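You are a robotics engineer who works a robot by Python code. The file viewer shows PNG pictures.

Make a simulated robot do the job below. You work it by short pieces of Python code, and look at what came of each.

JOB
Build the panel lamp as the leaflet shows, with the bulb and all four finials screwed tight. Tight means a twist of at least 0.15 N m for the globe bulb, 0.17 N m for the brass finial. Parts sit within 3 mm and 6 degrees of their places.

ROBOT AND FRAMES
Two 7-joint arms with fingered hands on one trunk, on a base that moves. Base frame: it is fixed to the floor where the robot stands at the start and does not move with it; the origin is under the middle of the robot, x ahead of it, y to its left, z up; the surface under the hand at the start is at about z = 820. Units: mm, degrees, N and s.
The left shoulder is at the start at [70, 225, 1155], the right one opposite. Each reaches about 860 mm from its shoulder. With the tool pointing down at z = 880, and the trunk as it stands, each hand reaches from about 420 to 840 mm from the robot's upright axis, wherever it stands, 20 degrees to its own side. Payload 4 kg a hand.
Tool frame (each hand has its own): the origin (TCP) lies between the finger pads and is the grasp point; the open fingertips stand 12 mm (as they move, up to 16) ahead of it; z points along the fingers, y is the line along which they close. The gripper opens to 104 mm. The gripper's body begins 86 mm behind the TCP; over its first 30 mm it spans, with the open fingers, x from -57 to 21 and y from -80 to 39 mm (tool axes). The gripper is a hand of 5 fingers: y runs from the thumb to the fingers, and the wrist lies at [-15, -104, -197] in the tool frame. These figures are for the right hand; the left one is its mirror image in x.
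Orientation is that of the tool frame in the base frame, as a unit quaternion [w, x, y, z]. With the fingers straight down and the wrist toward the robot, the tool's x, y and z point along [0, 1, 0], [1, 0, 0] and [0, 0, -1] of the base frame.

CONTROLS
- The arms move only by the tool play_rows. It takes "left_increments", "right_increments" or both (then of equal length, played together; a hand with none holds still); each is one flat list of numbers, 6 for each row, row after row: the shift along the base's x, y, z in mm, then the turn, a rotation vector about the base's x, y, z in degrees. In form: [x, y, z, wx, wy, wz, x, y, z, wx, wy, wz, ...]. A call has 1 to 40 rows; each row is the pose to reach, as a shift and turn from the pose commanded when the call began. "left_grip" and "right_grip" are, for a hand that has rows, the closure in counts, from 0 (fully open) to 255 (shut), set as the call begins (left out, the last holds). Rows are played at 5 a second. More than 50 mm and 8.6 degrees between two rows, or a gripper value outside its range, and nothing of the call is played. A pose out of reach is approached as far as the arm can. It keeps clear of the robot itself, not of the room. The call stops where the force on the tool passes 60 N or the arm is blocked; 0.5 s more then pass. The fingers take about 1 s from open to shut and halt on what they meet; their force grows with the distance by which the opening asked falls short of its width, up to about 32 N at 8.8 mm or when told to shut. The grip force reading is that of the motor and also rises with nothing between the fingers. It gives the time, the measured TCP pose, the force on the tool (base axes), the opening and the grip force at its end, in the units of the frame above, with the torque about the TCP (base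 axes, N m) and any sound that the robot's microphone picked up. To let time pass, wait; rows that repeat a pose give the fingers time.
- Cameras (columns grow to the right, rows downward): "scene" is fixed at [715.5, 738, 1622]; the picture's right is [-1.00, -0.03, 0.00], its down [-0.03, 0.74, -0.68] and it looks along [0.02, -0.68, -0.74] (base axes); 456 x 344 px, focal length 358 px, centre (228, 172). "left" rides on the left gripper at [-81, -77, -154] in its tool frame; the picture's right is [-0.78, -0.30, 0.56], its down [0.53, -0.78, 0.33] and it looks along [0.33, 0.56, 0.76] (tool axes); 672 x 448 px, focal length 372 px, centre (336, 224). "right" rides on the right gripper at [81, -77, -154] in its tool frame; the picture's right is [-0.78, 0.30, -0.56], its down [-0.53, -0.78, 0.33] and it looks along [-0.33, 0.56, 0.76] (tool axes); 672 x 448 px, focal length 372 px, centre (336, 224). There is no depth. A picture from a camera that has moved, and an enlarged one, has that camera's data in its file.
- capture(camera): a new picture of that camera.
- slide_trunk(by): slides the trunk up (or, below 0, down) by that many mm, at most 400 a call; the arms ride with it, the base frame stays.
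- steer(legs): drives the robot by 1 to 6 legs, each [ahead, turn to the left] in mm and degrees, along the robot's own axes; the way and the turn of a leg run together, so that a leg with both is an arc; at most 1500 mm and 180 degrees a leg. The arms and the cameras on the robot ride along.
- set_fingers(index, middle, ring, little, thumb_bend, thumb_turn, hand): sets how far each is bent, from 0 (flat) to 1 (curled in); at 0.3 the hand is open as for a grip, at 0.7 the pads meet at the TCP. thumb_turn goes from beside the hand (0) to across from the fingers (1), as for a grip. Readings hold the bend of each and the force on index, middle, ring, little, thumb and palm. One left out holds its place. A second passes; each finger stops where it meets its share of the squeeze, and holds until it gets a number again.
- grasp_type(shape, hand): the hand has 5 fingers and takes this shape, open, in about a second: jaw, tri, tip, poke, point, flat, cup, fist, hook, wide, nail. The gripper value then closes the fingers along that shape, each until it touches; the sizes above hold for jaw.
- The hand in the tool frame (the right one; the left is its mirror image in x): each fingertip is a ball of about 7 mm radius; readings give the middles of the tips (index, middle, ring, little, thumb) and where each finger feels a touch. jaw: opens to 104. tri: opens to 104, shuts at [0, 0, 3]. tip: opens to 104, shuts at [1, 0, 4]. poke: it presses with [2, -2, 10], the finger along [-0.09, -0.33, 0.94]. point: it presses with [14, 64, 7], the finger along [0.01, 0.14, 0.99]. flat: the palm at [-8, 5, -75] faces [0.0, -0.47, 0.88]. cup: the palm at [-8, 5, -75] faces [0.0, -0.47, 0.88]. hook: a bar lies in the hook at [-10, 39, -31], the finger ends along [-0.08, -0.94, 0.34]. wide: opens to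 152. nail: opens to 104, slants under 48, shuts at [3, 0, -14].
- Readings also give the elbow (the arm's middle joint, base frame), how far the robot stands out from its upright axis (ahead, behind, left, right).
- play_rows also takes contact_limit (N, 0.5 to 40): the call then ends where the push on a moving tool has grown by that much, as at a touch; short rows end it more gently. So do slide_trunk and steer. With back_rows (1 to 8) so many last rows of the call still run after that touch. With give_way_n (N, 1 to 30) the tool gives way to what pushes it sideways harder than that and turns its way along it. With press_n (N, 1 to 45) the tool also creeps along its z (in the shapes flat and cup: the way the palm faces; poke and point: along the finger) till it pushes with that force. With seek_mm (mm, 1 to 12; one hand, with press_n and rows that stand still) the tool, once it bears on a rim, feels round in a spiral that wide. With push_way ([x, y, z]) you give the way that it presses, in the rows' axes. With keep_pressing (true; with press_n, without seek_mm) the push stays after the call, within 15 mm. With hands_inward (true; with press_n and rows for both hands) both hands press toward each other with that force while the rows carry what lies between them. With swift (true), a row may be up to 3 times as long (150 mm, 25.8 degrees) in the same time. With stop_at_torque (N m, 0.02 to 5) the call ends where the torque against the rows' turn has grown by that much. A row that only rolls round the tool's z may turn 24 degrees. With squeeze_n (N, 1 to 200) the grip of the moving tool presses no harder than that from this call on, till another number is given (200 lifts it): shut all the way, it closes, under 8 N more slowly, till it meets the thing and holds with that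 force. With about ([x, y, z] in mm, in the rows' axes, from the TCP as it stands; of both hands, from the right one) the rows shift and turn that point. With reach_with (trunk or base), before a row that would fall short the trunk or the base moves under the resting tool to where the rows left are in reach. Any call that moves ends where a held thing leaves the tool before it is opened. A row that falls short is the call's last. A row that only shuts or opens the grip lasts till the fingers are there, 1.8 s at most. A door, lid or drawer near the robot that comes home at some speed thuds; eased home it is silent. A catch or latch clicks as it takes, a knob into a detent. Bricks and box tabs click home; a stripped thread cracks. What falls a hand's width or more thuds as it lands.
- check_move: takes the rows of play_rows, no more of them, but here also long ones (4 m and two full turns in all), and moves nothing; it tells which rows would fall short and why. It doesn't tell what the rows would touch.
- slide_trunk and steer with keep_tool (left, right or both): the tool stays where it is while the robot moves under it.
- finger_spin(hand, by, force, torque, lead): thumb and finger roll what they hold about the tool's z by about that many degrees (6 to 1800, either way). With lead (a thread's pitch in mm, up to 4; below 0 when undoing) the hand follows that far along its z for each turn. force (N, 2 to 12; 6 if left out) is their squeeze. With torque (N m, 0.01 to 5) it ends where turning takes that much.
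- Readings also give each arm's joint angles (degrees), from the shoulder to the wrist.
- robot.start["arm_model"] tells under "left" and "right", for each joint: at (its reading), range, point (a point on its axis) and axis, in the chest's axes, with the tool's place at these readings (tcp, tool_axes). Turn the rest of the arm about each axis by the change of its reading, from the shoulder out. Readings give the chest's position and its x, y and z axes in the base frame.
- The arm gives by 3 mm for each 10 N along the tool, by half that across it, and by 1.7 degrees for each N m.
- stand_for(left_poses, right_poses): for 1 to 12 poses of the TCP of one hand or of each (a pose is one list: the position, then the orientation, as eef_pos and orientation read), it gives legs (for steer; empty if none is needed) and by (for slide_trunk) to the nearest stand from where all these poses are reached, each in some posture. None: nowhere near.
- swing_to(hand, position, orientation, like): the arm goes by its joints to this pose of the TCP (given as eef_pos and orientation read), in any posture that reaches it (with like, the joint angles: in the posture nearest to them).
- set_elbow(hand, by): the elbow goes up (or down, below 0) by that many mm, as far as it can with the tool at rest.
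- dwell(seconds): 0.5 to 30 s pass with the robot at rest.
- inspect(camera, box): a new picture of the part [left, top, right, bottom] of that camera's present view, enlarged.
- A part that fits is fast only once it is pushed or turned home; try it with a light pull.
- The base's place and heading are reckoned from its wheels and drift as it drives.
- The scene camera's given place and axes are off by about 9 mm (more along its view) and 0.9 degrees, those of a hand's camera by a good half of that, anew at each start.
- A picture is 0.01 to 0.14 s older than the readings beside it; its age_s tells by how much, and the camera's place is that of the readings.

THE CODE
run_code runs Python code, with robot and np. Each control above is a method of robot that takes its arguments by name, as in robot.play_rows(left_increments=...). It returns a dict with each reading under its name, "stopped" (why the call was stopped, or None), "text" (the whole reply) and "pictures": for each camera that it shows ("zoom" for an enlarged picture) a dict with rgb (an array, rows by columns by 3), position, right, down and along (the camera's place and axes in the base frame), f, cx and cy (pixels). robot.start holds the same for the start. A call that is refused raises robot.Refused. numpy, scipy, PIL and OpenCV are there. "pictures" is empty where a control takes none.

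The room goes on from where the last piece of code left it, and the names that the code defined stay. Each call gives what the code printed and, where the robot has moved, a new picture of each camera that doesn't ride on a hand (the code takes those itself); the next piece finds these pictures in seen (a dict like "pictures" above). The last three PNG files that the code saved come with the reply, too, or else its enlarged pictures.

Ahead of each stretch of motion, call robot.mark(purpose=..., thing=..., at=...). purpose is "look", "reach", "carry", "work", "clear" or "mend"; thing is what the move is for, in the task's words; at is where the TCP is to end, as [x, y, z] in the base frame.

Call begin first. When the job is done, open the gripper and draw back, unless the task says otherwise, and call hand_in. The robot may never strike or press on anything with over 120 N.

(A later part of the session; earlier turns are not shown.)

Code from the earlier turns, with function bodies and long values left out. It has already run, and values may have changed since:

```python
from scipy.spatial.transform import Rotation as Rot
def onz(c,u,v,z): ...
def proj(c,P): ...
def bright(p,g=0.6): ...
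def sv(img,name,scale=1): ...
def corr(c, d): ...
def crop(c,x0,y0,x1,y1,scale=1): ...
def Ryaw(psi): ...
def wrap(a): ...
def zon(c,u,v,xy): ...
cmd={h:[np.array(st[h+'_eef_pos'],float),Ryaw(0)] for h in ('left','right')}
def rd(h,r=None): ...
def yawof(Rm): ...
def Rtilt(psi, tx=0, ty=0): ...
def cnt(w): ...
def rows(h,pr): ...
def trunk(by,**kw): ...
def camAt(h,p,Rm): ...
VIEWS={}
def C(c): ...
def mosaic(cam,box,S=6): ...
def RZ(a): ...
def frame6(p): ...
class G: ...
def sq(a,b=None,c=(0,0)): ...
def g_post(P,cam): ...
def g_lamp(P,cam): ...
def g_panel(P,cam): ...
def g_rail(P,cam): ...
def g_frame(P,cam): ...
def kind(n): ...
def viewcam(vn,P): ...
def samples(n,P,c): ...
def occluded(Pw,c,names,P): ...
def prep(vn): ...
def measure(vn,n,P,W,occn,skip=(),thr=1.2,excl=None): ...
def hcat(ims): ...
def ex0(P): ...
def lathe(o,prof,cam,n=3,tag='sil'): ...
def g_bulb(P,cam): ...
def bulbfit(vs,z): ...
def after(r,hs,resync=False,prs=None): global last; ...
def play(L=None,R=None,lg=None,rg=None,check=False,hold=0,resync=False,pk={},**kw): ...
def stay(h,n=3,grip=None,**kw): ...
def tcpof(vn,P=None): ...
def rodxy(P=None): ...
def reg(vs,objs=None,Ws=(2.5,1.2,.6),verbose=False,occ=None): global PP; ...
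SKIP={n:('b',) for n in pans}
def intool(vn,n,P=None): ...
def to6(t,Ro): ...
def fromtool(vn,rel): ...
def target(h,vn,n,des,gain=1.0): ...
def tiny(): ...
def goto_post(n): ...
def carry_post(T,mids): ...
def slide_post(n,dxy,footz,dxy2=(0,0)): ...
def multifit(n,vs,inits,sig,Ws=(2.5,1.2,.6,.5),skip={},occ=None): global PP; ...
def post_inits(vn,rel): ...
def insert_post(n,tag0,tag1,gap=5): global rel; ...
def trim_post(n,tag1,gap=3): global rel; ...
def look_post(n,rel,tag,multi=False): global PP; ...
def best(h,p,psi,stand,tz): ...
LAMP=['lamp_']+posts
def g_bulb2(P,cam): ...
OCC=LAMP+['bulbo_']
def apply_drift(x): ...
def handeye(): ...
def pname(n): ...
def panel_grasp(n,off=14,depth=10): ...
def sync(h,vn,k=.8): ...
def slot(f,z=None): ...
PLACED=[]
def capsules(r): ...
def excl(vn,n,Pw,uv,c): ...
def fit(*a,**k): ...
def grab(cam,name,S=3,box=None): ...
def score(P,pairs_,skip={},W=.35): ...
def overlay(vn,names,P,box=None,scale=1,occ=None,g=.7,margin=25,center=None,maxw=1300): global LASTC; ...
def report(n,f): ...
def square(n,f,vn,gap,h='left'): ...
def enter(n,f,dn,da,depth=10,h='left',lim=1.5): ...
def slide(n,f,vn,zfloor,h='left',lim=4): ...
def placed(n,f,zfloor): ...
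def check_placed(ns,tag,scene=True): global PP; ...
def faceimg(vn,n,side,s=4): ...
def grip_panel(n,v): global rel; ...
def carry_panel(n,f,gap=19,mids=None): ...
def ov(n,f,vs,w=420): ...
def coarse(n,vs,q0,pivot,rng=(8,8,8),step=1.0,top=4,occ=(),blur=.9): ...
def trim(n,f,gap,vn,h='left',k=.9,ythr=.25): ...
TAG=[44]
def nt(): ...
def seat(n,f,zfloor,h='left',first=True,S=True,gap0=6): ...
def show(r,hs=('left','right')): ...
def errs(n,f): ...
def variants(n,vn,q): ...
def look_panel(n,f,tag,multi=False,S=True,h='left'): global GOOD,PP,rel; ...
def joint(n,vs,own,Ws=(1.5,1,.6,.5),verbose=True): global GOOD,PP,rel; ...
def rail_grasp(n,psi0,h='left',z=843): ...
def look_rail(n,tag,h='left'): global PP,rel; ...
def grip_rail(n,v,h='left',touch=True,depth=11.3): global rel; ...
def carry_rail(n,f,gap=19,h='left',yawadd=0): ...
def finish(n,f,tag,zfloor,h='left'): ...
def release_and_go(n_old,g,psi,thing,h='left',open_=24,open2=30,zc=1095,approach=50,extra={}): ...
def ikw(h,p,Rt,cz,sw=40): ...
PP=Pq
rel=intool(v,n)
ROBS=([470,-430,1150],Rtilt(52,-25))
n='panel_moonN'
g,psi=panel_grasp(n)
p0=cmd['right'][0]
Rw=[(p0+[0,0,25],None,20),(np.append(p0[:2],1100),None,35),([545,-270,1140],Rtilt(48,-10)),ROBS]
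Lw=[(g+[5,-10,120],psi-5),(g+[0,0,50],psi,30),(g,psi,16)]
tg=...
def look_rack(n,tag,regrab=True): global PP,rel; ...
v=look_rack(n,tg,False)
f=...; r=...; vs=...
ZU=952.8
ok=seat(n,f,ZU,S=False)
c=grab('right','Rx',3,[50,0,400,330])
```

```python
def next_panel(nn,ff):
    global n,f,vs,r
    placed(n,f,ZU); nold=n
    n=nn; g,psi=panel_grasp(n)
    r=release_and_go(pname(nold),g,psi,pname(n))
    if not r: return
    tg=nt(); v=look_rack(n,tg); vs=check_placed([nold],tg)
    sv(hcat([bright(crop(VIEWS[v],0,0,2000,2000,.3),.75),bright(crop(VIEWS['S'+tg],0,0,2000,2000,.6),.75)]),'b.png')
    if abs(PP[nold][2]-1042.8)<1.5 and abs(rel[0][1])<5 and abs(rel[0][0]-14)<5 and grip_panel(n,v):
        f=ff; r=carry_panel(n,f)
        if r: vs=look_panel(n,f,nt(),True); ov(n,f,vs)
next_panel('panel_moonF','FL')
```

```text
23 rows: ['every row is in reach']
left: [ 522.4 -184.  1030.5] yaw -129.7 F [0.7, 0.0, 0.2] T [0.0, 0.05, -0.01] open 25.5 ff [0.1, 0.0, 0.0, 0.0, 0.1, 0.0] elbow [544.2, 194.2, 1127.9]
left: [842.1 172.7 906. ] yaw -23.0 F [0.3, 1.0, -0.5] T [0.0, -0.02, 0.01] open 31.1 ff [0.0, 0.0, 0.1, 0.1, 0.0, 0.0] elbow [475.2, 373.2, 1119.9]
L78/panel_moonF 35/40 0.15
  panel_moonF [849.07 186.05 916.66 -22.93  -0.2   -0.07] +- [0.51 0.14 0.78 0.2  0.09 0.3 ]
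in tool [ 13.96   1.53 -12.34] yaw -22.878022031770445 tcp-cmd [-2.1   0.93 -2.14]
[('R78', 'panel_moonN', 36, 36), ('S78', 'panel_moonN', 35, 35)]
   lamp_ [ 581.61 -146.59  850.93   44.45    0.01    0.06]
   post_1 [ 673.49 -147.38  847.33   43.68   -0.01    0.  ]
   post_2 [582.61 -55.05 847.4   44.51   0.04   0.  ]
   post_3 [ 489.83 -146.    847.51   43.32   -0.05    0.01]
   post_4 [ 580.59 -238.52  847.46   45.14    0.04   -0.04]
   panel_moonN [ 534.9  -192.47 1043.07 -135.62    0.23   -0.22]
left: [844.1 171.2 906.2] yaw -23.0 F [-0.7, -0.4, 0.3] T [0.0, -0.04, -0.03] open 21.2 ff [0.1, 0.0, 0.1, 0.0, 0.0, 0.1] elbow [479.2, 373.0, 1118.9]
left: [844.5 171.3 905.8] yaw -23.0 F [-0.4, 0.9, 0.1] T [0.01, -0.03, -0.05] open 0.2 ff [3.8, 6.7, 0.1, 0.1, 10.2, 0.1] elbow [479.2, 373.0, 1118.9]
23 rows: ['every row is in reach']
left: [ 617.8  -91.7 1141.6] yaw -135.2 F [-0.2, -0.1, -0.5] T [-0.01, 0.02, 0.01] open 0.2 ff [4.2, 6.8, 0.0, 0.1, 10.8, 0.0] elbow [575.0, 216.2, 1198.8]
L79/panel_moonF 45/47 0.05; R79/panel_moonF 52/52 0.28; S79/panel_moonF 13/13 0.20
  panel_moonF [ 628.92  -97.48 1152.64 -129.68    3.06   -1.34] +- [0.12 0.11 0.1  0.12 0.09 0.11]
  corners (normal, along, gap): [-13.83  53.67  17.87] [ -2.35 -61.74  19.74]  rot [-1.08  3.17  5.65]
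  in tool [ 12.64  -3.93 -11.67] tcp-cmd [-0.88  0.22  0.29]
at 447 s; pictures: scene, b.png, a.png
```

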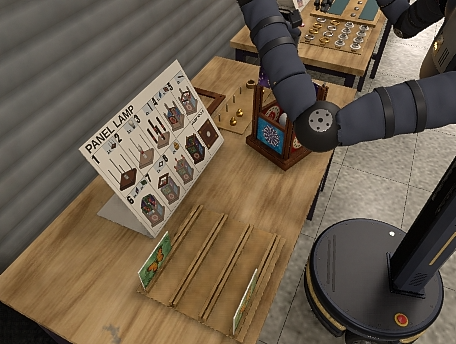

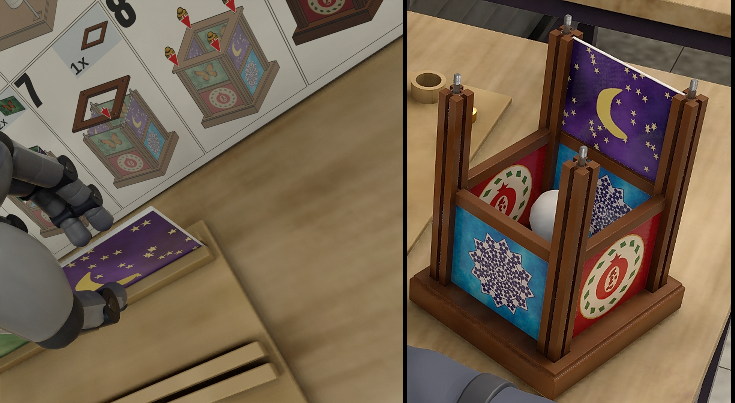

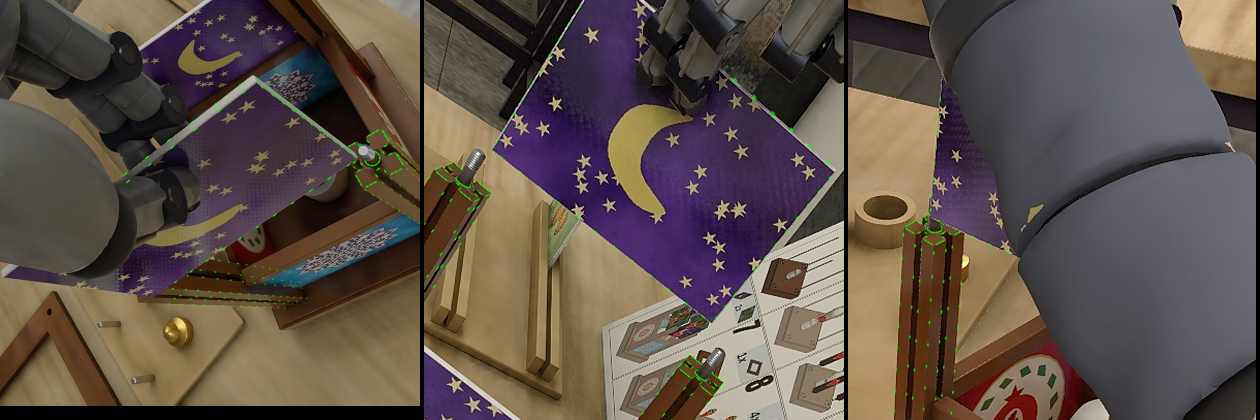

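```python
ok=seat(n,f,ZU); print(ok)
c=grab('right','Rx',3,[50,0,400,330]); sv(bright(c,.75),'b.png',.4)
```

```text
left: [ 616.2  -95.6 1129. ] yaw -140.8 F [0.2, -0.2, -0.9] T [0.01, -0.04, 0.02] open 0.2 ff [5.2, 5.2, 0.1, 0.0, 10.5, 0.1] elbow [569.8, 212.0, 1191.0]
L80/panel_moonF 45/47 0.06; R80/panel_moonF 63/64 0.15; S80/panel_moonF 8/9 0.08
  panel_moonF [ 627.73 -101.14 1140.6  -133.48    0.31   -1.45] +- [0.12 0.11 0.1  0.12 0.09 0.11]
  corners (normal, along, gap): [-3.62 58.89  7.49] [  0.11 -57.04   5.8 ]  rot [0.81 1.24 1.85]
  in tool [ 12.49  -3.35 -11.58] tcp-cmd [-0.74  0.49  0.95]
left: [ 615.6  -93.9 1126.1] yaw -142.7 F [-0.9, -0.1, 0.4] T [0.02, 0.02, -0.02] open 0.2 ff [5.2, 5.1, 0.0, 0.0, 10.3, 0.0] elbow [572.0, 209.6, 1191.2]
L81/panel_moonF 46/47 0.09; R81/panel_moonF 64/64 0.14; S81/panel_moonF 7/7 0.05
  panel_moonF [ 626.54 -101.8  1137.02 -135.96    0.9    -1.19] +- [0.12 0.1  0.09 0.12 0.09 0.11]
  corners (normal, along, gap): [-0.19 57.61  3.24] [ -1.45 -58.38   2.88]  rot [ 0.19  1.49 -0.62]
  in tool [ 12.5   -3.02 -11.39] tcp-cmd [ 0.05  0.51 -0.15]
left: [ 615.4  -94.8 1126.1] yaw -142.0 F [0.2, 0.3, -0.8] T [-0.01, -0.02, -0.04] open 0.2 ff [5.2, 5.4, 0.0, 0.1, 10.6, 0.1] elbow [571.3, 211.0, 1187.8]
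L82/panel_moonF 45/48 0.09; R82/panel_moonF 61/64 0.15; S82/panel_moonF 7/7 0.05
  panel_moonF [ 625.58 -102.36 1135.84 -135.88    1.29   -1.48] +- [0.12 0.1  0.1  0.12 0.09 0.11]
  corners (normal, along, gap): [ 0.07 57.23  2.01] [ -1.03 -58.77   1.8 ]  rot [ 0.11  1.96 -0.54]
  in tool [ 12.68  -2.76 -11.36] tcp-cmd [-0.53  1.06 -0.25]
left: [ 614.4  -97.4 1125.8] yaw -141.6 F [0.1, 0.7, 0.1] T [-0.03, 0.01, 0.02] open 0.2 ff [5.2, 5.5, 0.0, 0.1, 10.6, 0.0] elbow [570.3, 209.2, 1187.3]
L83/panel_moonF 47/48 0.08; R83/panel_moonF 63/64 0.15; S83/panel_moonF 7/8 0.04
  panel_moonF [ 625.21 -104.32 1136.22 -135.41    1.39   -1.45] +- [0.12 0.11 0.1  0.12 0.1  0.11]
  corners (normal, along, gap): [ 1.16 58.21  2.31] [  1.01 -57.79   2.25]  rot [ 0.03  2.01 -0.07]
  in tool [ 12.73  -2.69 -11.32] tcp-cmd [-1.09  0.    0.17]
False
at 453 s; pictures: scene, a.png, b.png
```

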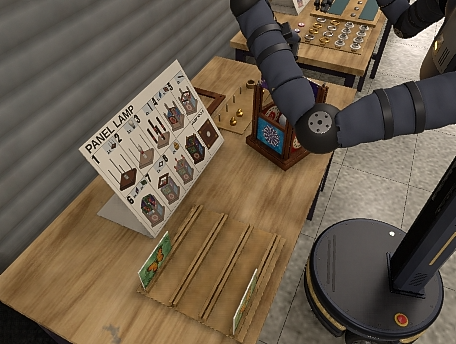

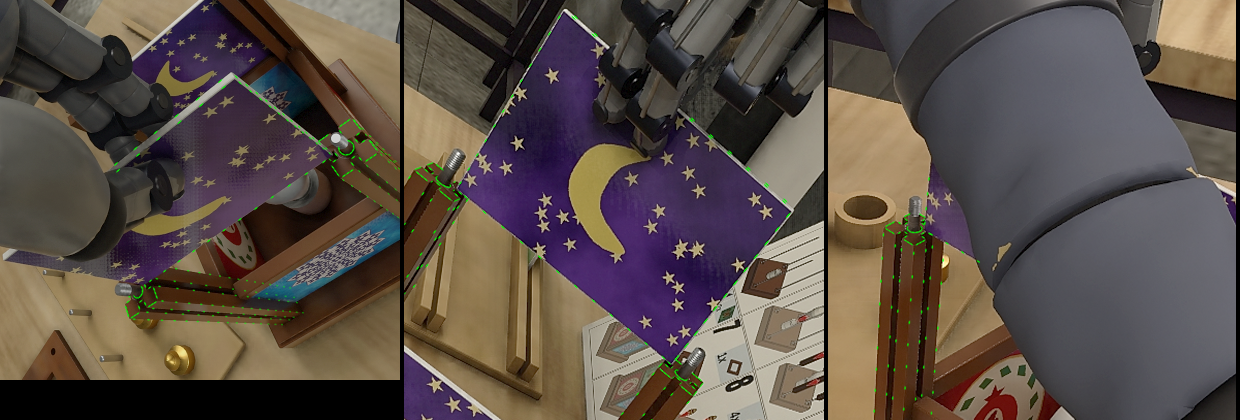

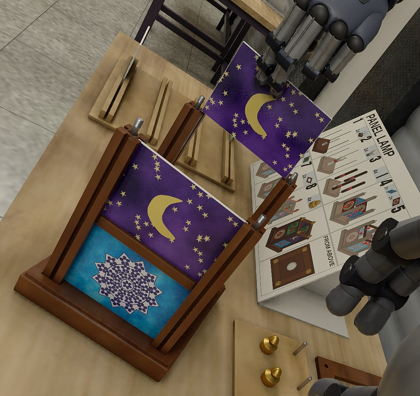

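```python
ok=finish(n,f,nt(),ZU); print(ok)
c=grab('right','Rx',3,[50,0,400,330]); sv(bright(c,.75),'b.png',.4)
```

```text
left: [ 616.   -94.8 1113.2] yaw -141.6 F [0.4, 0.4, -0.8] T [-0.01, 0.01, -0.02] open 0.2 ff [5.0, 5.7, 0.1, 0.0, 10.9, 0.0] elbow [569.5, 213.6, 1178.4]
L84/panel_moonF 43/44 0.24; R84/panel_moonF 60/61 0.26; S84/panel_moonF 5/6 0.16
  panel_moonF [ 625.93 -103.53 1123.06 -135.88    1.83   -1.38] +- [0.13 0.11 0.1  0.16 0.11 0.13]
  corners (normal, along, gap): [  0.15  57.59 -11.22] [ -0.95 -58.4  -10.5 ]  rot [-0.34  2.27 -0.55]
  in tool [ 12.94  -2.49 -11.05] tcp-cmd [-0.89  0.3  -0.47]
12 rows: ['every row is in reach']
left: [ 617.6  -94.6 1031.5] yaw -141.2 F [0.3, 0.2, 2.7] T [-0.04, 0.01, -0.04] open 0.2 ff [5.8, 5.6, 0.1, 0.0, 11.7, 0.0] elbow [550.8, 220.1, 1140.5]
   t 459.9 STOP stopped in row 12 (left hand): the force on the tool changed by as much as was asked; the  
bottom z about 952.7410393590859
True
at 460 s; pictures: scene, a.png, b.png
```

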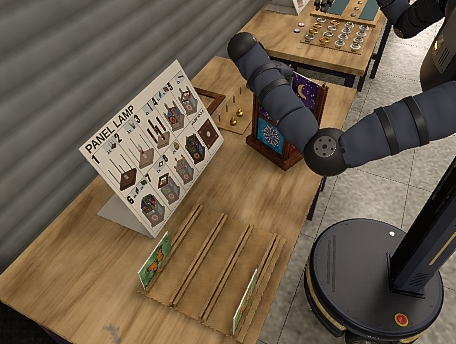

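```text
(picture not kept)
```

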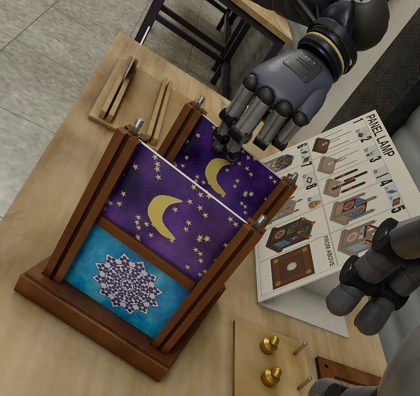

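```python
next_panel('panel_greenF','FR')
```

```text
25 rows: ['every row is in reach']
left: [ 617.6  -94.7 1031.1] yaw -141.2 F [-0.7, -0.9, -0.4] T [-0.01, 0.01, 0.0] open 24.9 ff [0.0, 0.0, 0.0, 0.0, 0.0, 0.0] elbow [548.8, 223.4, 1139.6]
left: [901.1 310.4 908. ] yaw -22.8 F [-0.4, -0.1, -0.5] T [0.01, 0.02, 0.01] open 30.0 ff [0.0, 0.0, 0.0, 0.0, 0.1, 0.1] elbow [502.7, 356.6, 1145.1]
L85/panel_greenF 34/40 0.11
  panel_greenF [908.24 324.03 916.57 -22.96  -0.15  -0.04] +- [0.5  0.13 0.78 0.19 0.09 0.3 ]
in tool [14.11  0.54 -9.45] yaw -22.896872239250744 tcp-cmd [-0.35  0.04  0.59]
[('R85', 'panel_moonF', 24, 24), ('S85', 'panel_moonF', 35, 35)]
   lamp_ [ 581.67 -146.57  850.93   44.46    0.01    0.06]
   post_1 [ 673.58 -147.59  847.36   44.71    0.09    0.02]
   post_2 [582.72 -54.97 847.44  44.7    0.     0.02]
   post_3 [ 489.83 -145.98  847.51   43.46   -0.04    0.02]
   post_4 [ 580.6  -238.49  847.47   45.37    0.04   -0.03]
   panel_moonF [ 628.32 -101.02 1042.87 -135.7    -0.46    0.44]
left: [901.2 310.2 907.8] yaw -23.0 F [0.1, -1.4, -0.9] T [0.0, -0.03, -0.01] open 0.0 ff [4.5, 6.0, 0.0, 0.1, 10.1, 0.1] elbow [502.7, 356.6, 1145.1]
23 rows: ['every row is in reach']
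left: [ 615.5 -203.9 1144.8] yaw -45.7 F [-0.4, 1.1, -0.2] T [-0.03, -0.02, -0.02] open 0.0 ff [4.8, 5.4, 0.0, 0.0, 10.1, 0.1] elbow [574.8, 160.7, 1211.4]
L86/panel_greenF 46/47 0.12; R86/panel_greenF 62/67 0.08; S86/panel_greenF 61/63 0.10
  panel_greenF [ 626.65 -192.27 1151.25  -41.77    1.65    6.26] +- [0.09 0.1  0.12 0.06 0.1  0.09]
  corners (normal, along, gap): [-13.93  52.91  14.81] [ -5.34 -62.62  20.75]  rot [-3.14  5.66  4.1 ]
  in tool [15.1  -1.93 -7.72] tcp-cmd [ 0.66 -1.56 -0.14]
at 474 s; pictures: scene, b.png, a.png
```

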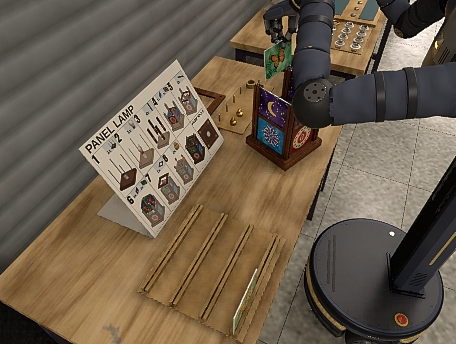

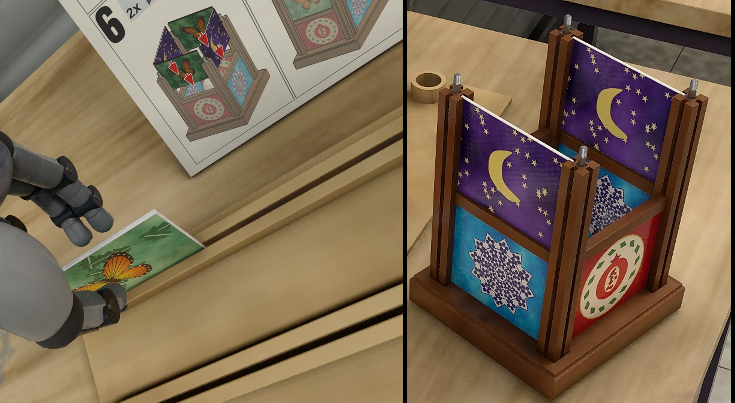

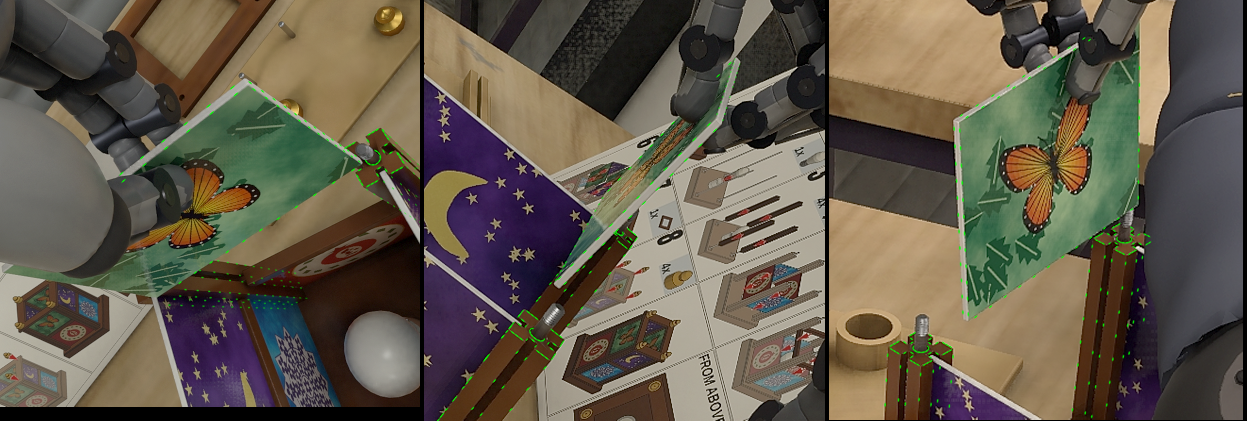

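```python
def seat(n,f,zfloor,h='left',first=True,S=True,gap0=7):
    own=h[0].upper()
    if first:
        square(n,f,own+str(TAG[0]),gap0,h=h); vs=look_panel(n,f,nt(),h=h,S=S)
    for it in range(4):
        if not GOOD: print('fit doubtful'); break
        m,e=errs(n,f)
        if abs(e[0][0]-e[1][0])<.8 and abs(m[0])<1.2 and abs(m[1])<1.4 and m[2]>0.3: return finish(n,f,nt(),zfloor,h=h)
        if it==3 or m[2]<0.5: break
        trim(n,f,max(min(m[2]-2,4),1.8),own+str(TAG[0]),h=h); vs=look_panel(n,f,nt(),h=h,S=S)
    ov(n,f,[v for v in VIEWS if v[1:]==str(TAG[0])]); return False
ok=seat(n,f,ZU); print(ok)
c=grab('right','Rx',3,[50,0,400,330]); sv(bright(c,.75),'b.png',.4)
```

```text
left: [ 616.6 -202.8 1133.1] yaw -50.0 F [0.5, 0.2, -0.5] T [0.0, 0.01, 0.0] open 0.0 ff [4.7, 5.6, 0.0, 0.0, 10.2, 0.1] elbow [572.3, 177.0, 1201.0]
L87/panel_greenF 45/47 0.17; R87/panel_greenF 65/66 0.14; S87/panel_greenF 60/63 0.10
  panel_greenF [ 626.86 -191.93 1141.21  -46.34   -0.13    0.52] +- [0.09 0.1  0.1  0.06 0.1  0.09]
  corners (normal, along, gap): [-1.   58.04  6.69] [ -1.96 -57.96   7.64]  rot [-0.47  0.27 -0.47]
  in tool [15.23 -1.89 -7.92] tcp-cmd [ 0.34 -0.36 -0.11]
left: [ 616.7 -204.4 1129.5] yaw -49.5 F [0.0, -0.9, -0.1] T [0.0, 0.01, 0.04] open 0.0 ff [4.6, 5.5, 0.0, 0.0, 10.2, 0.1] elbow [574.5, 176.8, 1197.6]
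L88/panel_greenF 45/47 0.14; R88/panel_greenF 65/66 0.15; S88/panel_greenF 59/63 0.08
  panel_greenF [ 627.57 -192.5  1138.23  -45.86   -0.11   -0.02] +- [0.09 0.1  0.1  0.06 0.1  0.09]
  corners (normal, along, gap): [-0.02 58.79  4.12] [  0.   -57.21   4.25]  rot [-0.06 -0.09  0.01]
  in tool [15.15 -1.96 -8.11] tcp-cmd [ 0.37  0.03 -0.64]
left: [ 617.7 -205.8 1117.2] yaw -49.5 F [-0.5, 0.2, -0.6] T [-0.02, -0.01, 0.0] open 0.0 ff [4.7, 5.5, 0.0, 0.1, 10.4, 0.0] elbow [570.8, 179.3, 1191.0]
L89/panel_greenF 44/45 0.07; R89/panel_greenF 56/59 0.15; S89/panel_greenF 56/59 0.10
  panel_greenF [ 628.04 -193.65 1124.78  -45.88    0.01    0.14] +- [0.09 0.1  0.1  0.06 0.1  0.1 ]
  corners (normal, along, gap): [ 0.85 58.27 -9.36] [  0.82 -57.73  -9.16]  rot [-0.1   0.1  -0.01]
  in tool [15.15 -1.89 -8.09] tcp-cmd [ 1.24 -0.62  0.04]
12 rows: ['every row is in reach']
left: [ 615.7 -206.3 1035.1] yaw -49.5 F [0.6, 0.1, 2.0] T [-0.01, 0.01, 0.0] open 0.0 ff [4.3, 6.2, 0.0, 0.0, 10.4, 0.0] elbow [551.2, 191.8, 1148.0]
   t 485.1 STOP stopped in row 12 (left hand): the force on the tool changed by as much as was asked; the  
bottom z about 953.9148091556425
True
at 485 s; pictures: scene, a.png, b.png
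```

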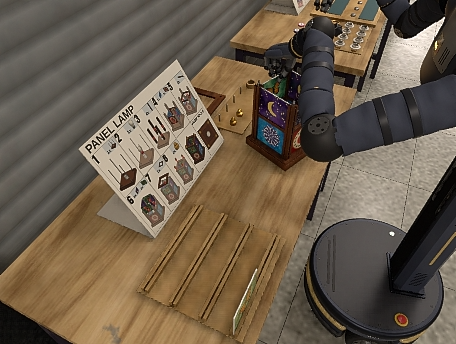

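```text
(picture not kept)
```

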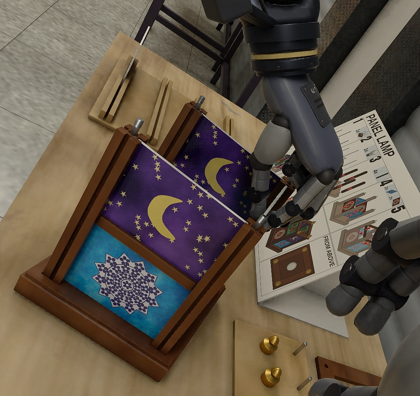

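```python
next_panel('panel_greenN','NL')
```

```text
24 rows: ['every row is in reach']
left: [ 616.8 -204.1 1034.7] yaw -49.4 F [-0.2, 0.9, -1.4] T [-0.03, 0.02, -0.02] open 25.5 ff [0.0, 0.0, 0.0, 0.0, 0.1, 0.0] elbow [557.1, 193.7, 1150.7]
left: [695.  397.2 905.9] yaw -22.8 F [0.6, -0.3, 0.1] T [-0.01, 0.0, 0.02] open 27.6 ff [0.0, 0.0, 0.0, 0.1, 0.0, 0.1] elbow [342.6, 516.4, 1260.7]
L90/panel_greenN 33/40 0.15
  panel_greenN [701.3  410.47 916.55 -22.93  -0.06   0.05] +- [0.51 0.14 0.78 0.2  0.09 0.3 ]
in tool [ 14.11   0.75 -11.42] yaw -22.802656894912694 tcp-cmd [-0.05 -0.81 -1.35]
[('R90', 'panel_greenF', 25, 26), ('S90', 'panel_greenF', 26, 26)]
   lamp_ [ 581.65 -146.59  850.93   44.45    0.01    0.06]
   post_1 [ 673.59 -147.56  847.36   44.89    0.09   -0.01]
   post_2 [582.73 -54.96 847.44  44.85   0.01   0.02]
   post_3 [ 489.82 -145.96  847.51   43.38   -0.03    0.02]
   post_4 [ 580.61 -238.47  847.46   45.26    0.06   -0.05]
   panel_greenF [ 627.2  -193.39 1042.84  -45.66   -0.35   -0.13]
left: [695.3 397.7 906.3] yaw -22.8 F [0.5, 0.1, 0.5] T [0.02, 0.01, 0.01] open 17.9 ff [0.0, 0.1, 0.0, 0.1, 0.0, 0.0] elbow [341.5, 510.8, 1262.2]
left: [695.3 397.5 906.1] yaw -23.0 F [0.8, -0.5, 0.4] T [-0.01, -0.03, 0.0] open 0.0 ff [5.2, 5.3, 0.1, 0.0, 10.3, 0.1] elbow [343.1, 512.3, 1260.1]
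22 rows: ['every row is in reach']
left: [ 525.3 -110.5 1140. ] yaw -45.4 F [0.2, -0.3, -0.9] T [0.0, 0.06, -0.03] open 0.0 ff [5.3, 5.2, 0.1, 0.0, 10.4, 0.0] elbow [575.9, 234.9, 1207.4]
L91/panel_greenN 44/46 0.06; R91/panel_greenN 56/61 0.10; S91/panel_greenN 42/43 0.10
  panel_greenN [ 536.26 -101.03 1152.57  -44.69    1.64    2.81] +- [0.08 0.09 0.07 0.05 0.09 0.08]
  corners (normal, along, gap): [-5.61 56.14 17.79] [ -3.71 -59.84  19.44]  rot [-0.84  3.15  0.92]
  in tool [ 13.93   0.17 -13.05] tcp-cmd [-0.41 -0.27 -2.19]
at 499 s; pictures: scene, b.png, a.png
```

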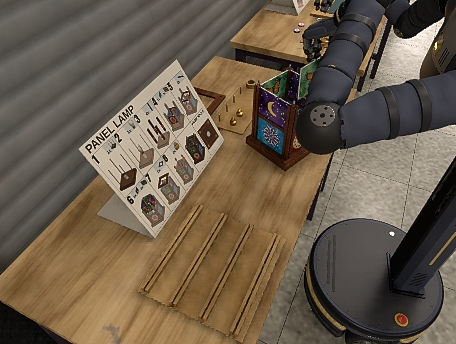

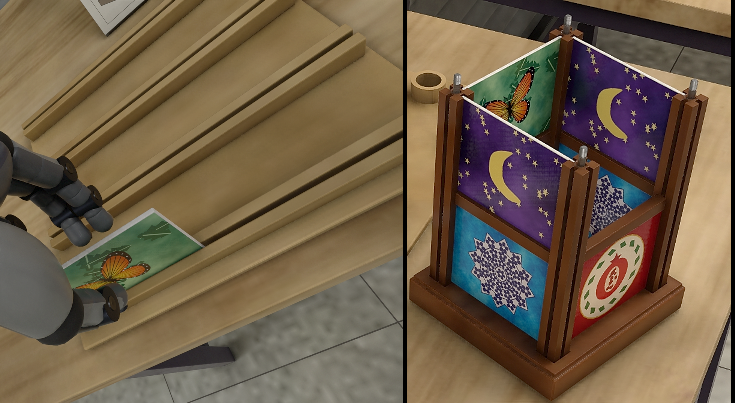

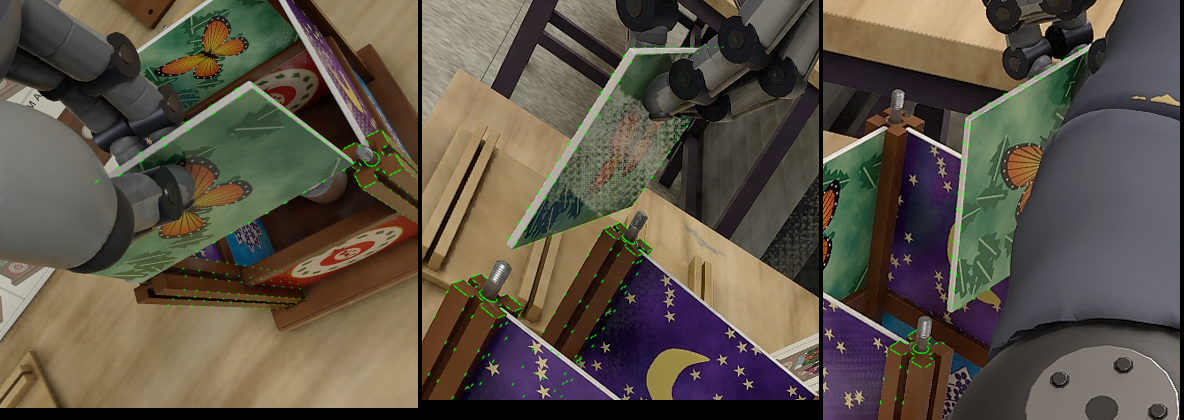

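```python
ok=seat(n,f,ZU); print(ok)
c=grab('right','Rx',3,[50,0,400,330]); sv(bright(c,.75),'b.png',.4)
```

```text
left: [ 526.4 -109.  1131. ] yaw -46.3 F [-0.2, -0.4, -0.9] T [0.0, 0.02, -0.03] open 0.0 ff [5.2, 5.1, 0.0, 0.1, 10.4, 0.1] elbow [569.9, 240.1, 1201.0]
L92/panel_greenN 45/47 0.10; R92/panel_greenN 51/55 0.06; S92/panel_greenN 48/51 0.11
  panel_greenN [ 537.51  -99.47 1141.96  -45.64    0.01    0.17] +- [0.08 0.09 0.08 0.05 0.09 0.09]
  corners (normal, along, gap): [-0.15 59.31  7.75] [ -0.2  -56.69   7.98]  rot [-0.12  0.13 -0.03]
  in tool [ 13.92   0.26 -12.92] tcp-cmd [ 0.6   0.83 -1.18]
left: [ 526.  -111.3 1111.4] yaw -46.4 F [-0.2, 0.1, -0.6] T [0.03, -0.02, 0.02] open 0.0 ff [5.2, 5.1, 0.0, 0.0, 10.3, 0.0] elbow [568.1, 246.9, 1189.0]
L93/panel_greenN 42/43 0.07; R93/panel_greenN 50/58 0.11; S93/panel_greenN 47/49 0.12
  panel_greenN [ 536.02 -101.23 1124.08  -45.59    0.05    0.23] +- [0.09 0.09 0.08 0.06 0.1  0.1 ]
  corners (normal, along, gap): [ -0.09  56.99 -10.15] [ -0.04 -59.01  -9.88]  rot [-0.13  0.2   0.02]
  in tool [ 13.91   0.23 -12.96] tcp-cmd [-0.23 -0.1  -1.35]
12 rows: ['every row is in reach']
left: [ 525.5 -110.4 1030.1] yaw -46.3 F [0.9, 0.0, 1.9] T [-0.04, 0.02, 0.0] open 0.0 ff [5.7, 4.7, 0.1, 0.0, 10.4, 0.0] elbow [545.7, 268.7, 1144.7]
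   t 508.4 STOP stopped in row 12 (left hand): the force on the tool changed by as much as was asked; the  
bottom z about 953.3912591268398
True
at 508 s; pictures: scene, a.png, b.png
```

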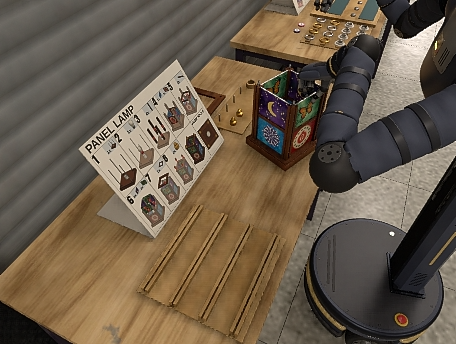

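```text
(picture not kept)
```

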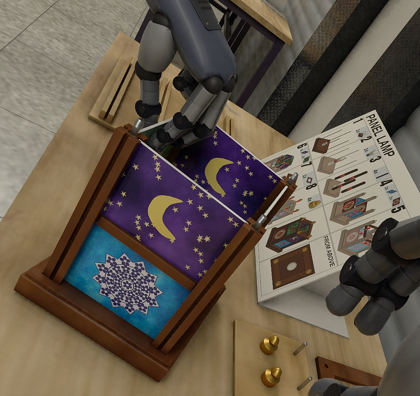

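```python
placed(n,f,ZU); nold=n
fq=PP['frame_']; psiF=fq[3]; gF=np.array([fq[0],fq[1],850.])-66*Ryaw(psiF)[:,1]; print(gF,psiF)
LOBS=([585,240,1170],Rtilt(-62,-25))
p0=cmd['left'][0]
Lw=[(p0+[0,0,25],None,20),(np.append(p0[:2],1095),None,35),([600,10,1135],Rtilt(-60,-8)),LOBS]
Rw=[([700,-410,1080],Rtilt(5,-6)),(gF+[0,0,90],psiF),(gF+[0,0,35],psiF,30),(gF,psiF,16)]
if play(L=Lw,R=Rw,check=True):
    robot.mark(purpose='clear',thing='butterfly panel',at=[585.,240.,1170.])
    stay('left',2,cnt(24))
    robot.mark(purpose='reach',thing='top frame',at=[float(gF[0]),float(gF[1]),832.])
    r=play(L=Lw,R=Rw,rg=cnt(37),hold=2); print(r['right_fingertips'])
    tg=nt(); v='R'+tg; grab('right',v,3); reg([v],['frame_'],Ws=(4,3,2,1.2,.6),verbose=True)
    rel=intool(v,'frame_'); print(rel[0],yawof(tcpof(v)[1]),tcpof(v)[0]-cmd['right'][0])
    sv(overlay(v,['frame_'],PP,box=[0,0,1600,1344],scale=.65),'a.png')
    grab('left','L'+tg,3,[336,0,672,300]); grab('scene','S'+tg,6,[245,60,335,172]); reg(['L'+tg],LAMP,occ=OCC+PLACED)
    ups=['panel_greenN','panel_greenF','panel_moonN','panel_moonF']
    PP=fit(PP,[(w+tg,k) for w in 'LS' for k in ups],{k:[.7,.7,3,.5,.7,.7] for k in ups},Ws=(2,1.2,.6),occ=OCC+PLACED)
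    sv(hcat([bright(crop(VIEWS['L'+tg],0,0,2000,2000,.6),.75),bright(crop(VIEWS['S'+tg],0,0,2000,2000,.8),.75)]),'b.png')
```

```text
[ 826.79 -339.69  850.  ] -22.804176956323083
18 rows: ['every row is in reach']
left: [ 526.  -110.  1030.3] yaw -46.6 F [0.8, -0.2, 0.5] T [0.02, 0.04, 0.02] open 23.0 ff [0.0, 0.0, 0.0, 0.0, 0.1, 0.1] elbow [545.7, 268.7, 1144.7]
left: [ 583.1  241.2 1172.5] yaw -62.0 F [0.2, 0.3, 0.4] T [-0.05, 0.04, 0.01] open 23.0 ff [0.0, 0.1, 0.0, 0.1, 0.1, 0.0] elbow [224.4, 521.2, 1342.5]
right: [ 827.7 -337.7  846.8] yaw -22.8 F [0.1, 0.3, -0.4] T [0.01, 0.0, -0.02] open 35.4 ff [0.0, 0.1, 0.0, 0.1, 0.1, 0.0] elbow [419.2, -329.4, 1080.7]
[[8.9, 25.4, 4.6], [-8.1, 25.9, 4.4], [-24.8, -7.0, -56.2], [-36.2, -8.0, -62.5], [-0.4, -26.1, 2.0]]
R94/frame_ 108/118 0.10
  v_R94 [-1.46 -1.25 -1.49  0.14 -0.07 -0.08] +- [0.39 0.29 0.26 0.07 0.09 0.05]
[-2.36 64.42 26.75] -22.808903812736627 [ 2.49  1.76 -2.94]
L94/panel_greenN 35/35 0.15; L94/panel_greenF 24/24 0.24; L94/panel_moonN 23/23 0.21; L94/panel_moonF 37/38 0.16; S94/panel_greenN 24/24 0.04; S94/panel_greenF 26/26 0.02; S94/panel_moonN 29/29 0.07; S94/panel_moonF 35/35 0.10
  panel_greenN [ 536.38 -100.45 1043.1   -45.89   -0.03   -0.38] +- [0.55 0.54 0.28 0.35 0.24 0.25]
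  panel_greenF [ 627.15 -193.34 1042.91  -45.63   -0.31   -0.12] +- [0.56 0.55 0.28 0.38 0.28 0.26]
  panel_moonN [ 534.91 -192.46 1043.06 -135.61   -0.02    0.05] +- [0.69 0.69 0.53 0.44 0.28 0.29]
  panel_moonF [ 628.31 -100.75 1043.06 -135.91   -0.21    0.44] +- [0.46 0.54 0.32 0.22 0.21 0.2 ]
at 514 s; pictures: scene, a.png, b.png
```

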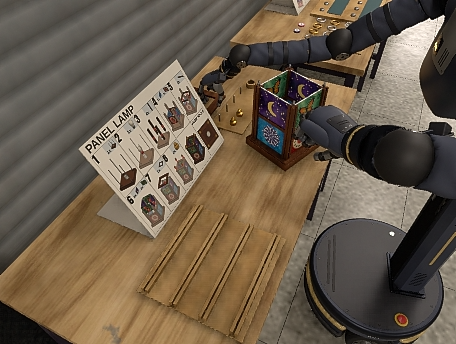

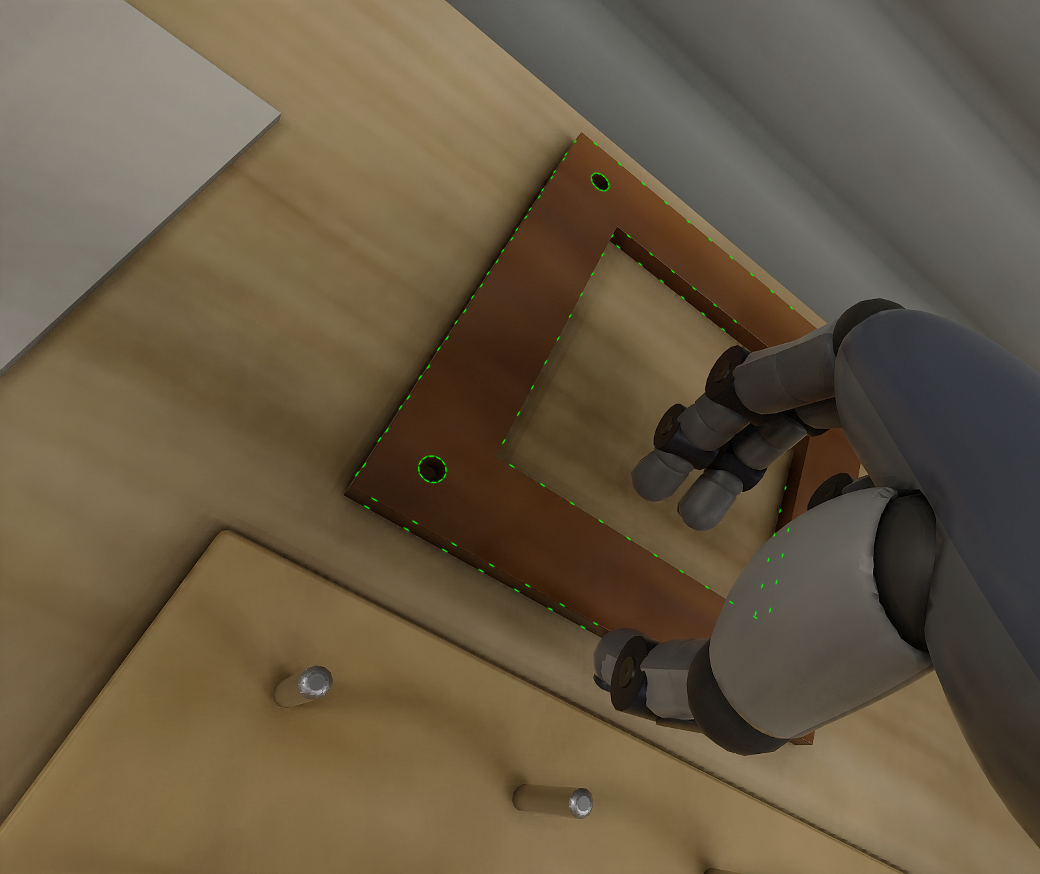

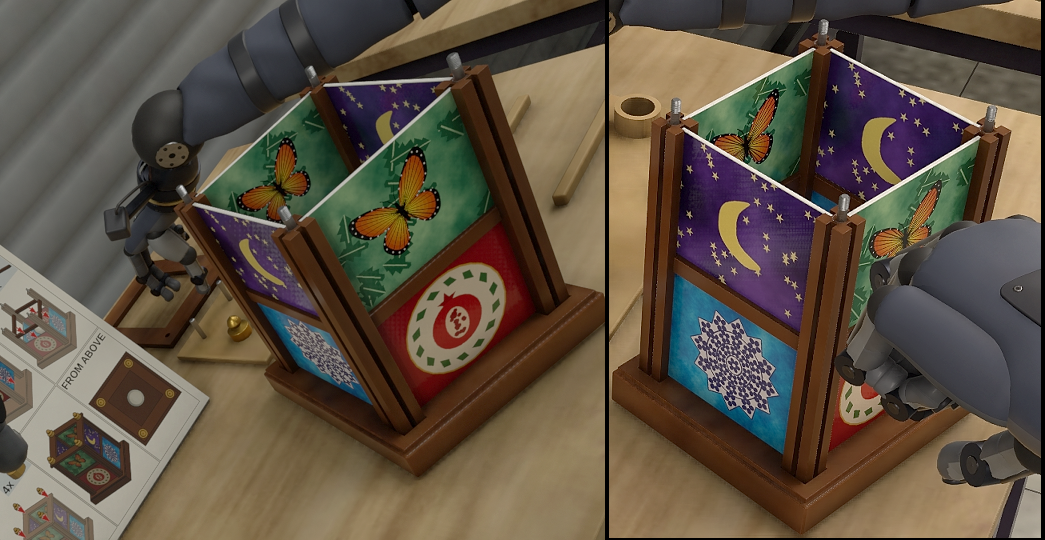

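```python
p,Rm=tcpof(v); c=viewcam(v,PP)
print('tray edge in tool',[ (Rm.T@(onz(c,u/.65,w/.65,827.3)-p)).round(1) for u,w in ((400,607),(800,826))])
d=Rm@np.array([-2.4,-1.3,0]); p0=cmd['right'][0]; Rt=Rtilt(psiF,-1.5)
r=play(R=[(p0+d-[0,0,10],Rt,4),(p0+d-[0,0,19],None,1)],contact_limit=3,pk=dict(ease=.5,w=1))
print('down',p0[2]-cmd['right'][0][2],r['right_fingertips'],r.get('right_touch'))
c=grab('right','Rx',3,[150,150,400,400]); sv(bright(c,.7),'a.png',.8)
```

```text
tray edge in tool [array([ 52.9, -35.5,  19.4]), array([-83. , -39. ,  20.5])]
right: [ 826.3 -340.8  832.1] yaw -22.9 F [-0.5, 0.7, 0.7] T [-0.03, 0.03, 0.01] open 37.2 ff [0.0, 0.1, 0.0, 0.0, 0.1, 0.0] elbow [412.3, -329.5, 1068.8]
   t 517.2 STOP stopped in row 12 (right hand): the force on the tool changed by as much as was asked; the 
down 17.90535781896051 [[8.9, 25.4, 4.6], [-8.1, 25.9, 4.4], [-24.8, -7.0, -56.2], [-36.2, -8.0, -62.5], [0.1, -26.7, 2.6]] None
at 517 s; pictures: scene, a.png
```

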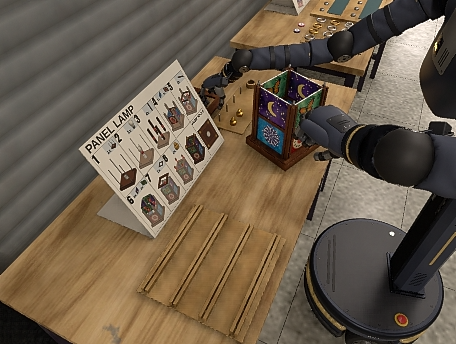

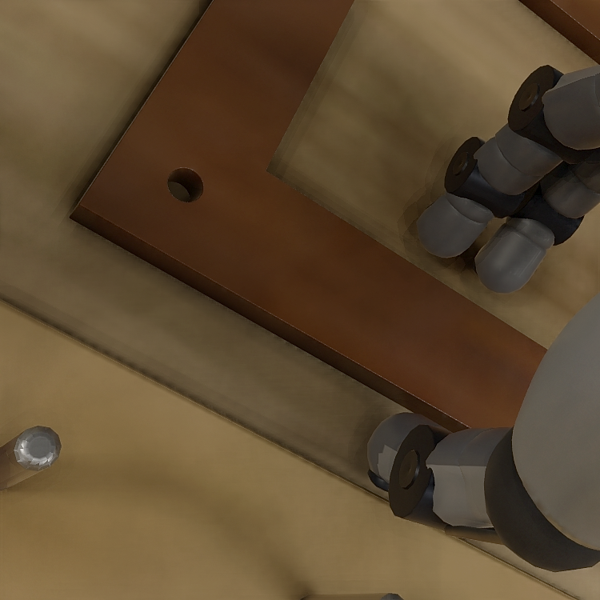

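```python
r=stay('right',5,255,squeeze_n=14,press_n=2.5); print(r['right_fingertips'],r.get('right_touch'),r['right_grasp_force'])
tg=nt(); v='R'+tg; grab('right',v,3,[0,0,560,448]); reg([v],['frame_'],Ws=(3,2,1.2,.6),verbose=True)
rel=intool(v,'frame_'); print(rel[0],np.degrees(Rot.from_matrix(rel[1]@Ryaw(0)).as_rotvec()))
sv(overlay(v,['frame_'],PP,box=[450,450,1200,1200],scale=.9),'a.png')
```

```text
right: [ 825.5 -341.5  833.1] yaw -22.8 F [-0.4, 0.1, 2.9] T [-0.03, -0.03, -0.03] open 22.7 ff [4.4, 2.9, 0.0, 0.1, 7.3, 0.0] elbow [412.3, -329.5, 1068.8]
[[7.9, 17.9, 4.0], [-8.6, 18.4, 3.2], [-25.2, -5.2, -62.1], [-37.9, -5.9, -66.7], [0.0, -20.6, 2.7]] [[8.6, 12.9, 5.7], [-8.9, 13.5, 5.9], None, None, [-0.4, -14.9, 5.3]] 8.2
R95/frame_ 105/113 0.08
  v_R95 [-2.43  0.85 -1.55  0.02 -0.16  0.11] +- [0.37 0.33 0.35 0.09 0.08 0.06]
[ 0.4  65.58 15.4 ] [ 1.41  0.04 -0.12]
at 520 s; pictures: scene, a.png
```

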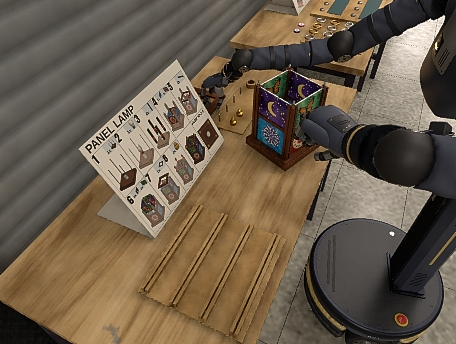

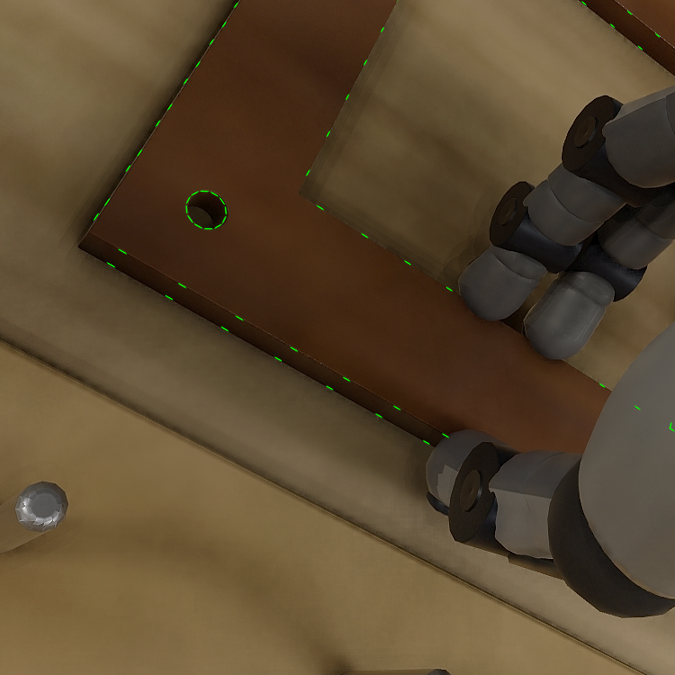

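```python
robot.mark(purpose='mend',thing='top frame',at=[826.,-341.,830.])
r=stay('right',2,cnt(33)); print(r['right_fingertips'])
r=stay('right',8,press_n=5); print(r['right_fingertips'],r.get('right_touch'),r.get('right_mean force'))
tg=nt(); v='R'+tg; grab('right',v,3,[0,0,560,448]); reg([v],['frame_'],Ws=(3,2,1.2,.6),verbose=True)
rel=intool(v,'frame_'); print(rel[0],'top at grip',rel[0]+rel[1]@[-66,0,7.2],tcpof(v)[0])
sv(overlay(v,['frame_'],PP,box=[450,450,1200,1200],scale=.7),'a.png')
```

```text
right: [ 825.6 -341.2  831.8] yaw -22.8 F [0.1, -0.1, 2.0] T [0.01, 0.03, -0.01] open 34.1 ff [0.0, 0.1, 0.0, 0.0, 1.6, 0.1] elbow [412.3, -329.5, 1068.8]
[[9.3, 22.6, 4.5], [-7.4, 22.8, 2.9], [-24.9, -6.3, -60.8], [-37.9, -5.9, -66.7], [0.3, -24.2, 3.3]]
right: [ 825.3 -341.4  832.1] yaw -22.7 F [-0.7, -0.1, 5.3] T [0.04, 0.16, 0.04] open 33.0 ff [0.0, 0.1, 0.0, 0.1, 5.1, 0.0] elbow [415.9, -330.5, 1074.6]
[[9.3, 22.6, 4.5], [-7.4, 22.8, 2.9], [-24.9, -6.3, -60.8], [-37.9, -5.9, -66.7], [0.3, -24.2, 3.3]] [None, None, None, None, [4.3, -28.1, 11.4]] [-0.03, -0.45, 4.56]
R96/frame_ 109/117 0.07
  v_R96 [-1.8  -0.63 -1.79  0.15  0.01  0.12] +- [0.36 0.33 0.35 0.09 0.08 0.06]
[ 0.81 65.72 13.67] top at grip [ 0.77 -0.09  4.94] [ 826.47 -340.39  832.38]
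at 523 s; pictures: scene, a.png
```

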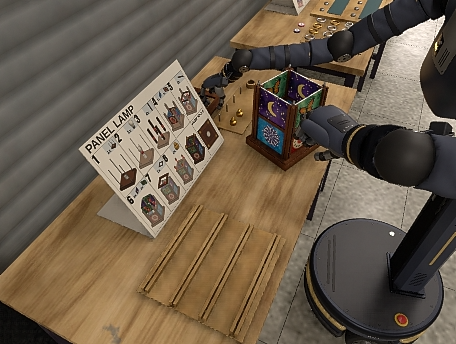

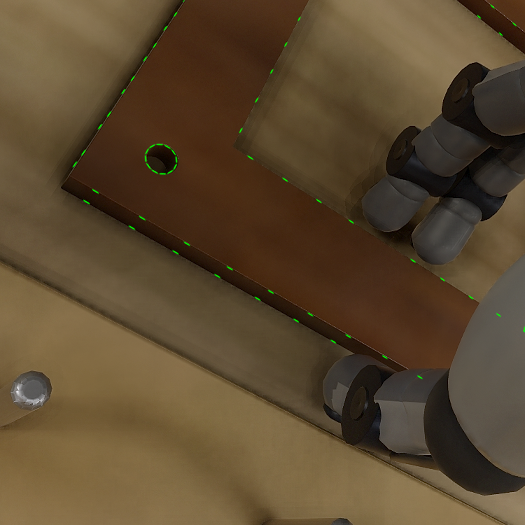

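```python
p0=cmd['right'][0]
r=play(R=[(p0+[0,0,45],Ryaw(psiF),20)])
r=robot.grasp_type(shape='nail',hand='right'); after(r,['right']); print(r['right_fingertips'])
r=play(R=[(p0+[0,0,22],Ryaw(psiF),6)],rg=cnt(38),hold=2); print(r['right_fingertips'],r['right_opening'])
tg=nt(); v='R'+tg; grab('right',v,3,[0,0,560,448]); reg([v],['frame_'],Ws=(3,2,1.2,.6),verbose=True)
rel=intool(v,'frame_'); print(rel[0],'top at grip',rel[0]+rel[1]@[-66,0,7.2],tcpof(v)[0])
c=grab('left','Lx',6,[365,70,477,145]); uv=proj(corr(dict(robot.capture(camera='left')['pictures']['left']),PP['cam_left']),rd('right')[0]); print(uv)
c=grab('left','Lx',6,[uv[0]-40,uv[1]-45,uv[0]+40,uv[1]+25])
sv(hcat([overlay(v,['frame_'],PP,box=[550,450,1350,1250],scale=.8),bright(crop(c,0,0,2000,2000,1.5),.7)]),'a.png')
```

```text
right: [ 825.8 -342.5  876.1] yaw -22.8 F [-0.2, -0.6, 0.3] T [-0.03, 0.01, 0.06] open 31.9 ff [0.0, 0.0, 0.0, 0.0, 0.0, 0.1] elbow [414.7, -338.4, 1079.1]
right: [ 826.  -342.4  875.8] yaw -22.8 F [-0.2, 0.1, 0.1] T [-0.03, 0.02, 0.04] open 98.9 ff [0.0, 0.0, 0.0, 0.1, 0.1, 0.0] elbow [414.7, -338.4, 1079.1]
[[0.1, 59.1, 2.3], [-8.6, -4.7, -42.4], [-25.2, -6.7, -54.8], [-35.4, -7.7, -62.0], [0.5, -58.6, 2.5]]
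right: [ 826.4 -341.3  853.3] yaw -22.8 F [-0.3, 0.6, -0.7] T [0.01, 0.01, 0.0] open 37.4 ff [0.1, 0.0, 0.1, 0.1, 0.0, 0.0] elbow [415.3, -333.5, 1073.9]
[[2.5, 25.7, -13.6], [-9.6, -4.1, -46.6], [-25.2, -6.7, -54.8], [-35.4, -7.7, -62.0], [1.1, -27.0, -14.8]] 37.4
R97/frame_ 114/115 0.08
  v_R97 [-1.22 -0.2  -1.85 -0.06  0.01  0.06] +- [0.39 0.28 0.22 0.06 0.09 0.05]
[ 1.29 65.99 32.62] top at grip [ 1.21  0.01 25.29] [ 826.26 -340.8   852.73]
[437.85 157.23]
at 527 s; pictures: scene, a.png
```

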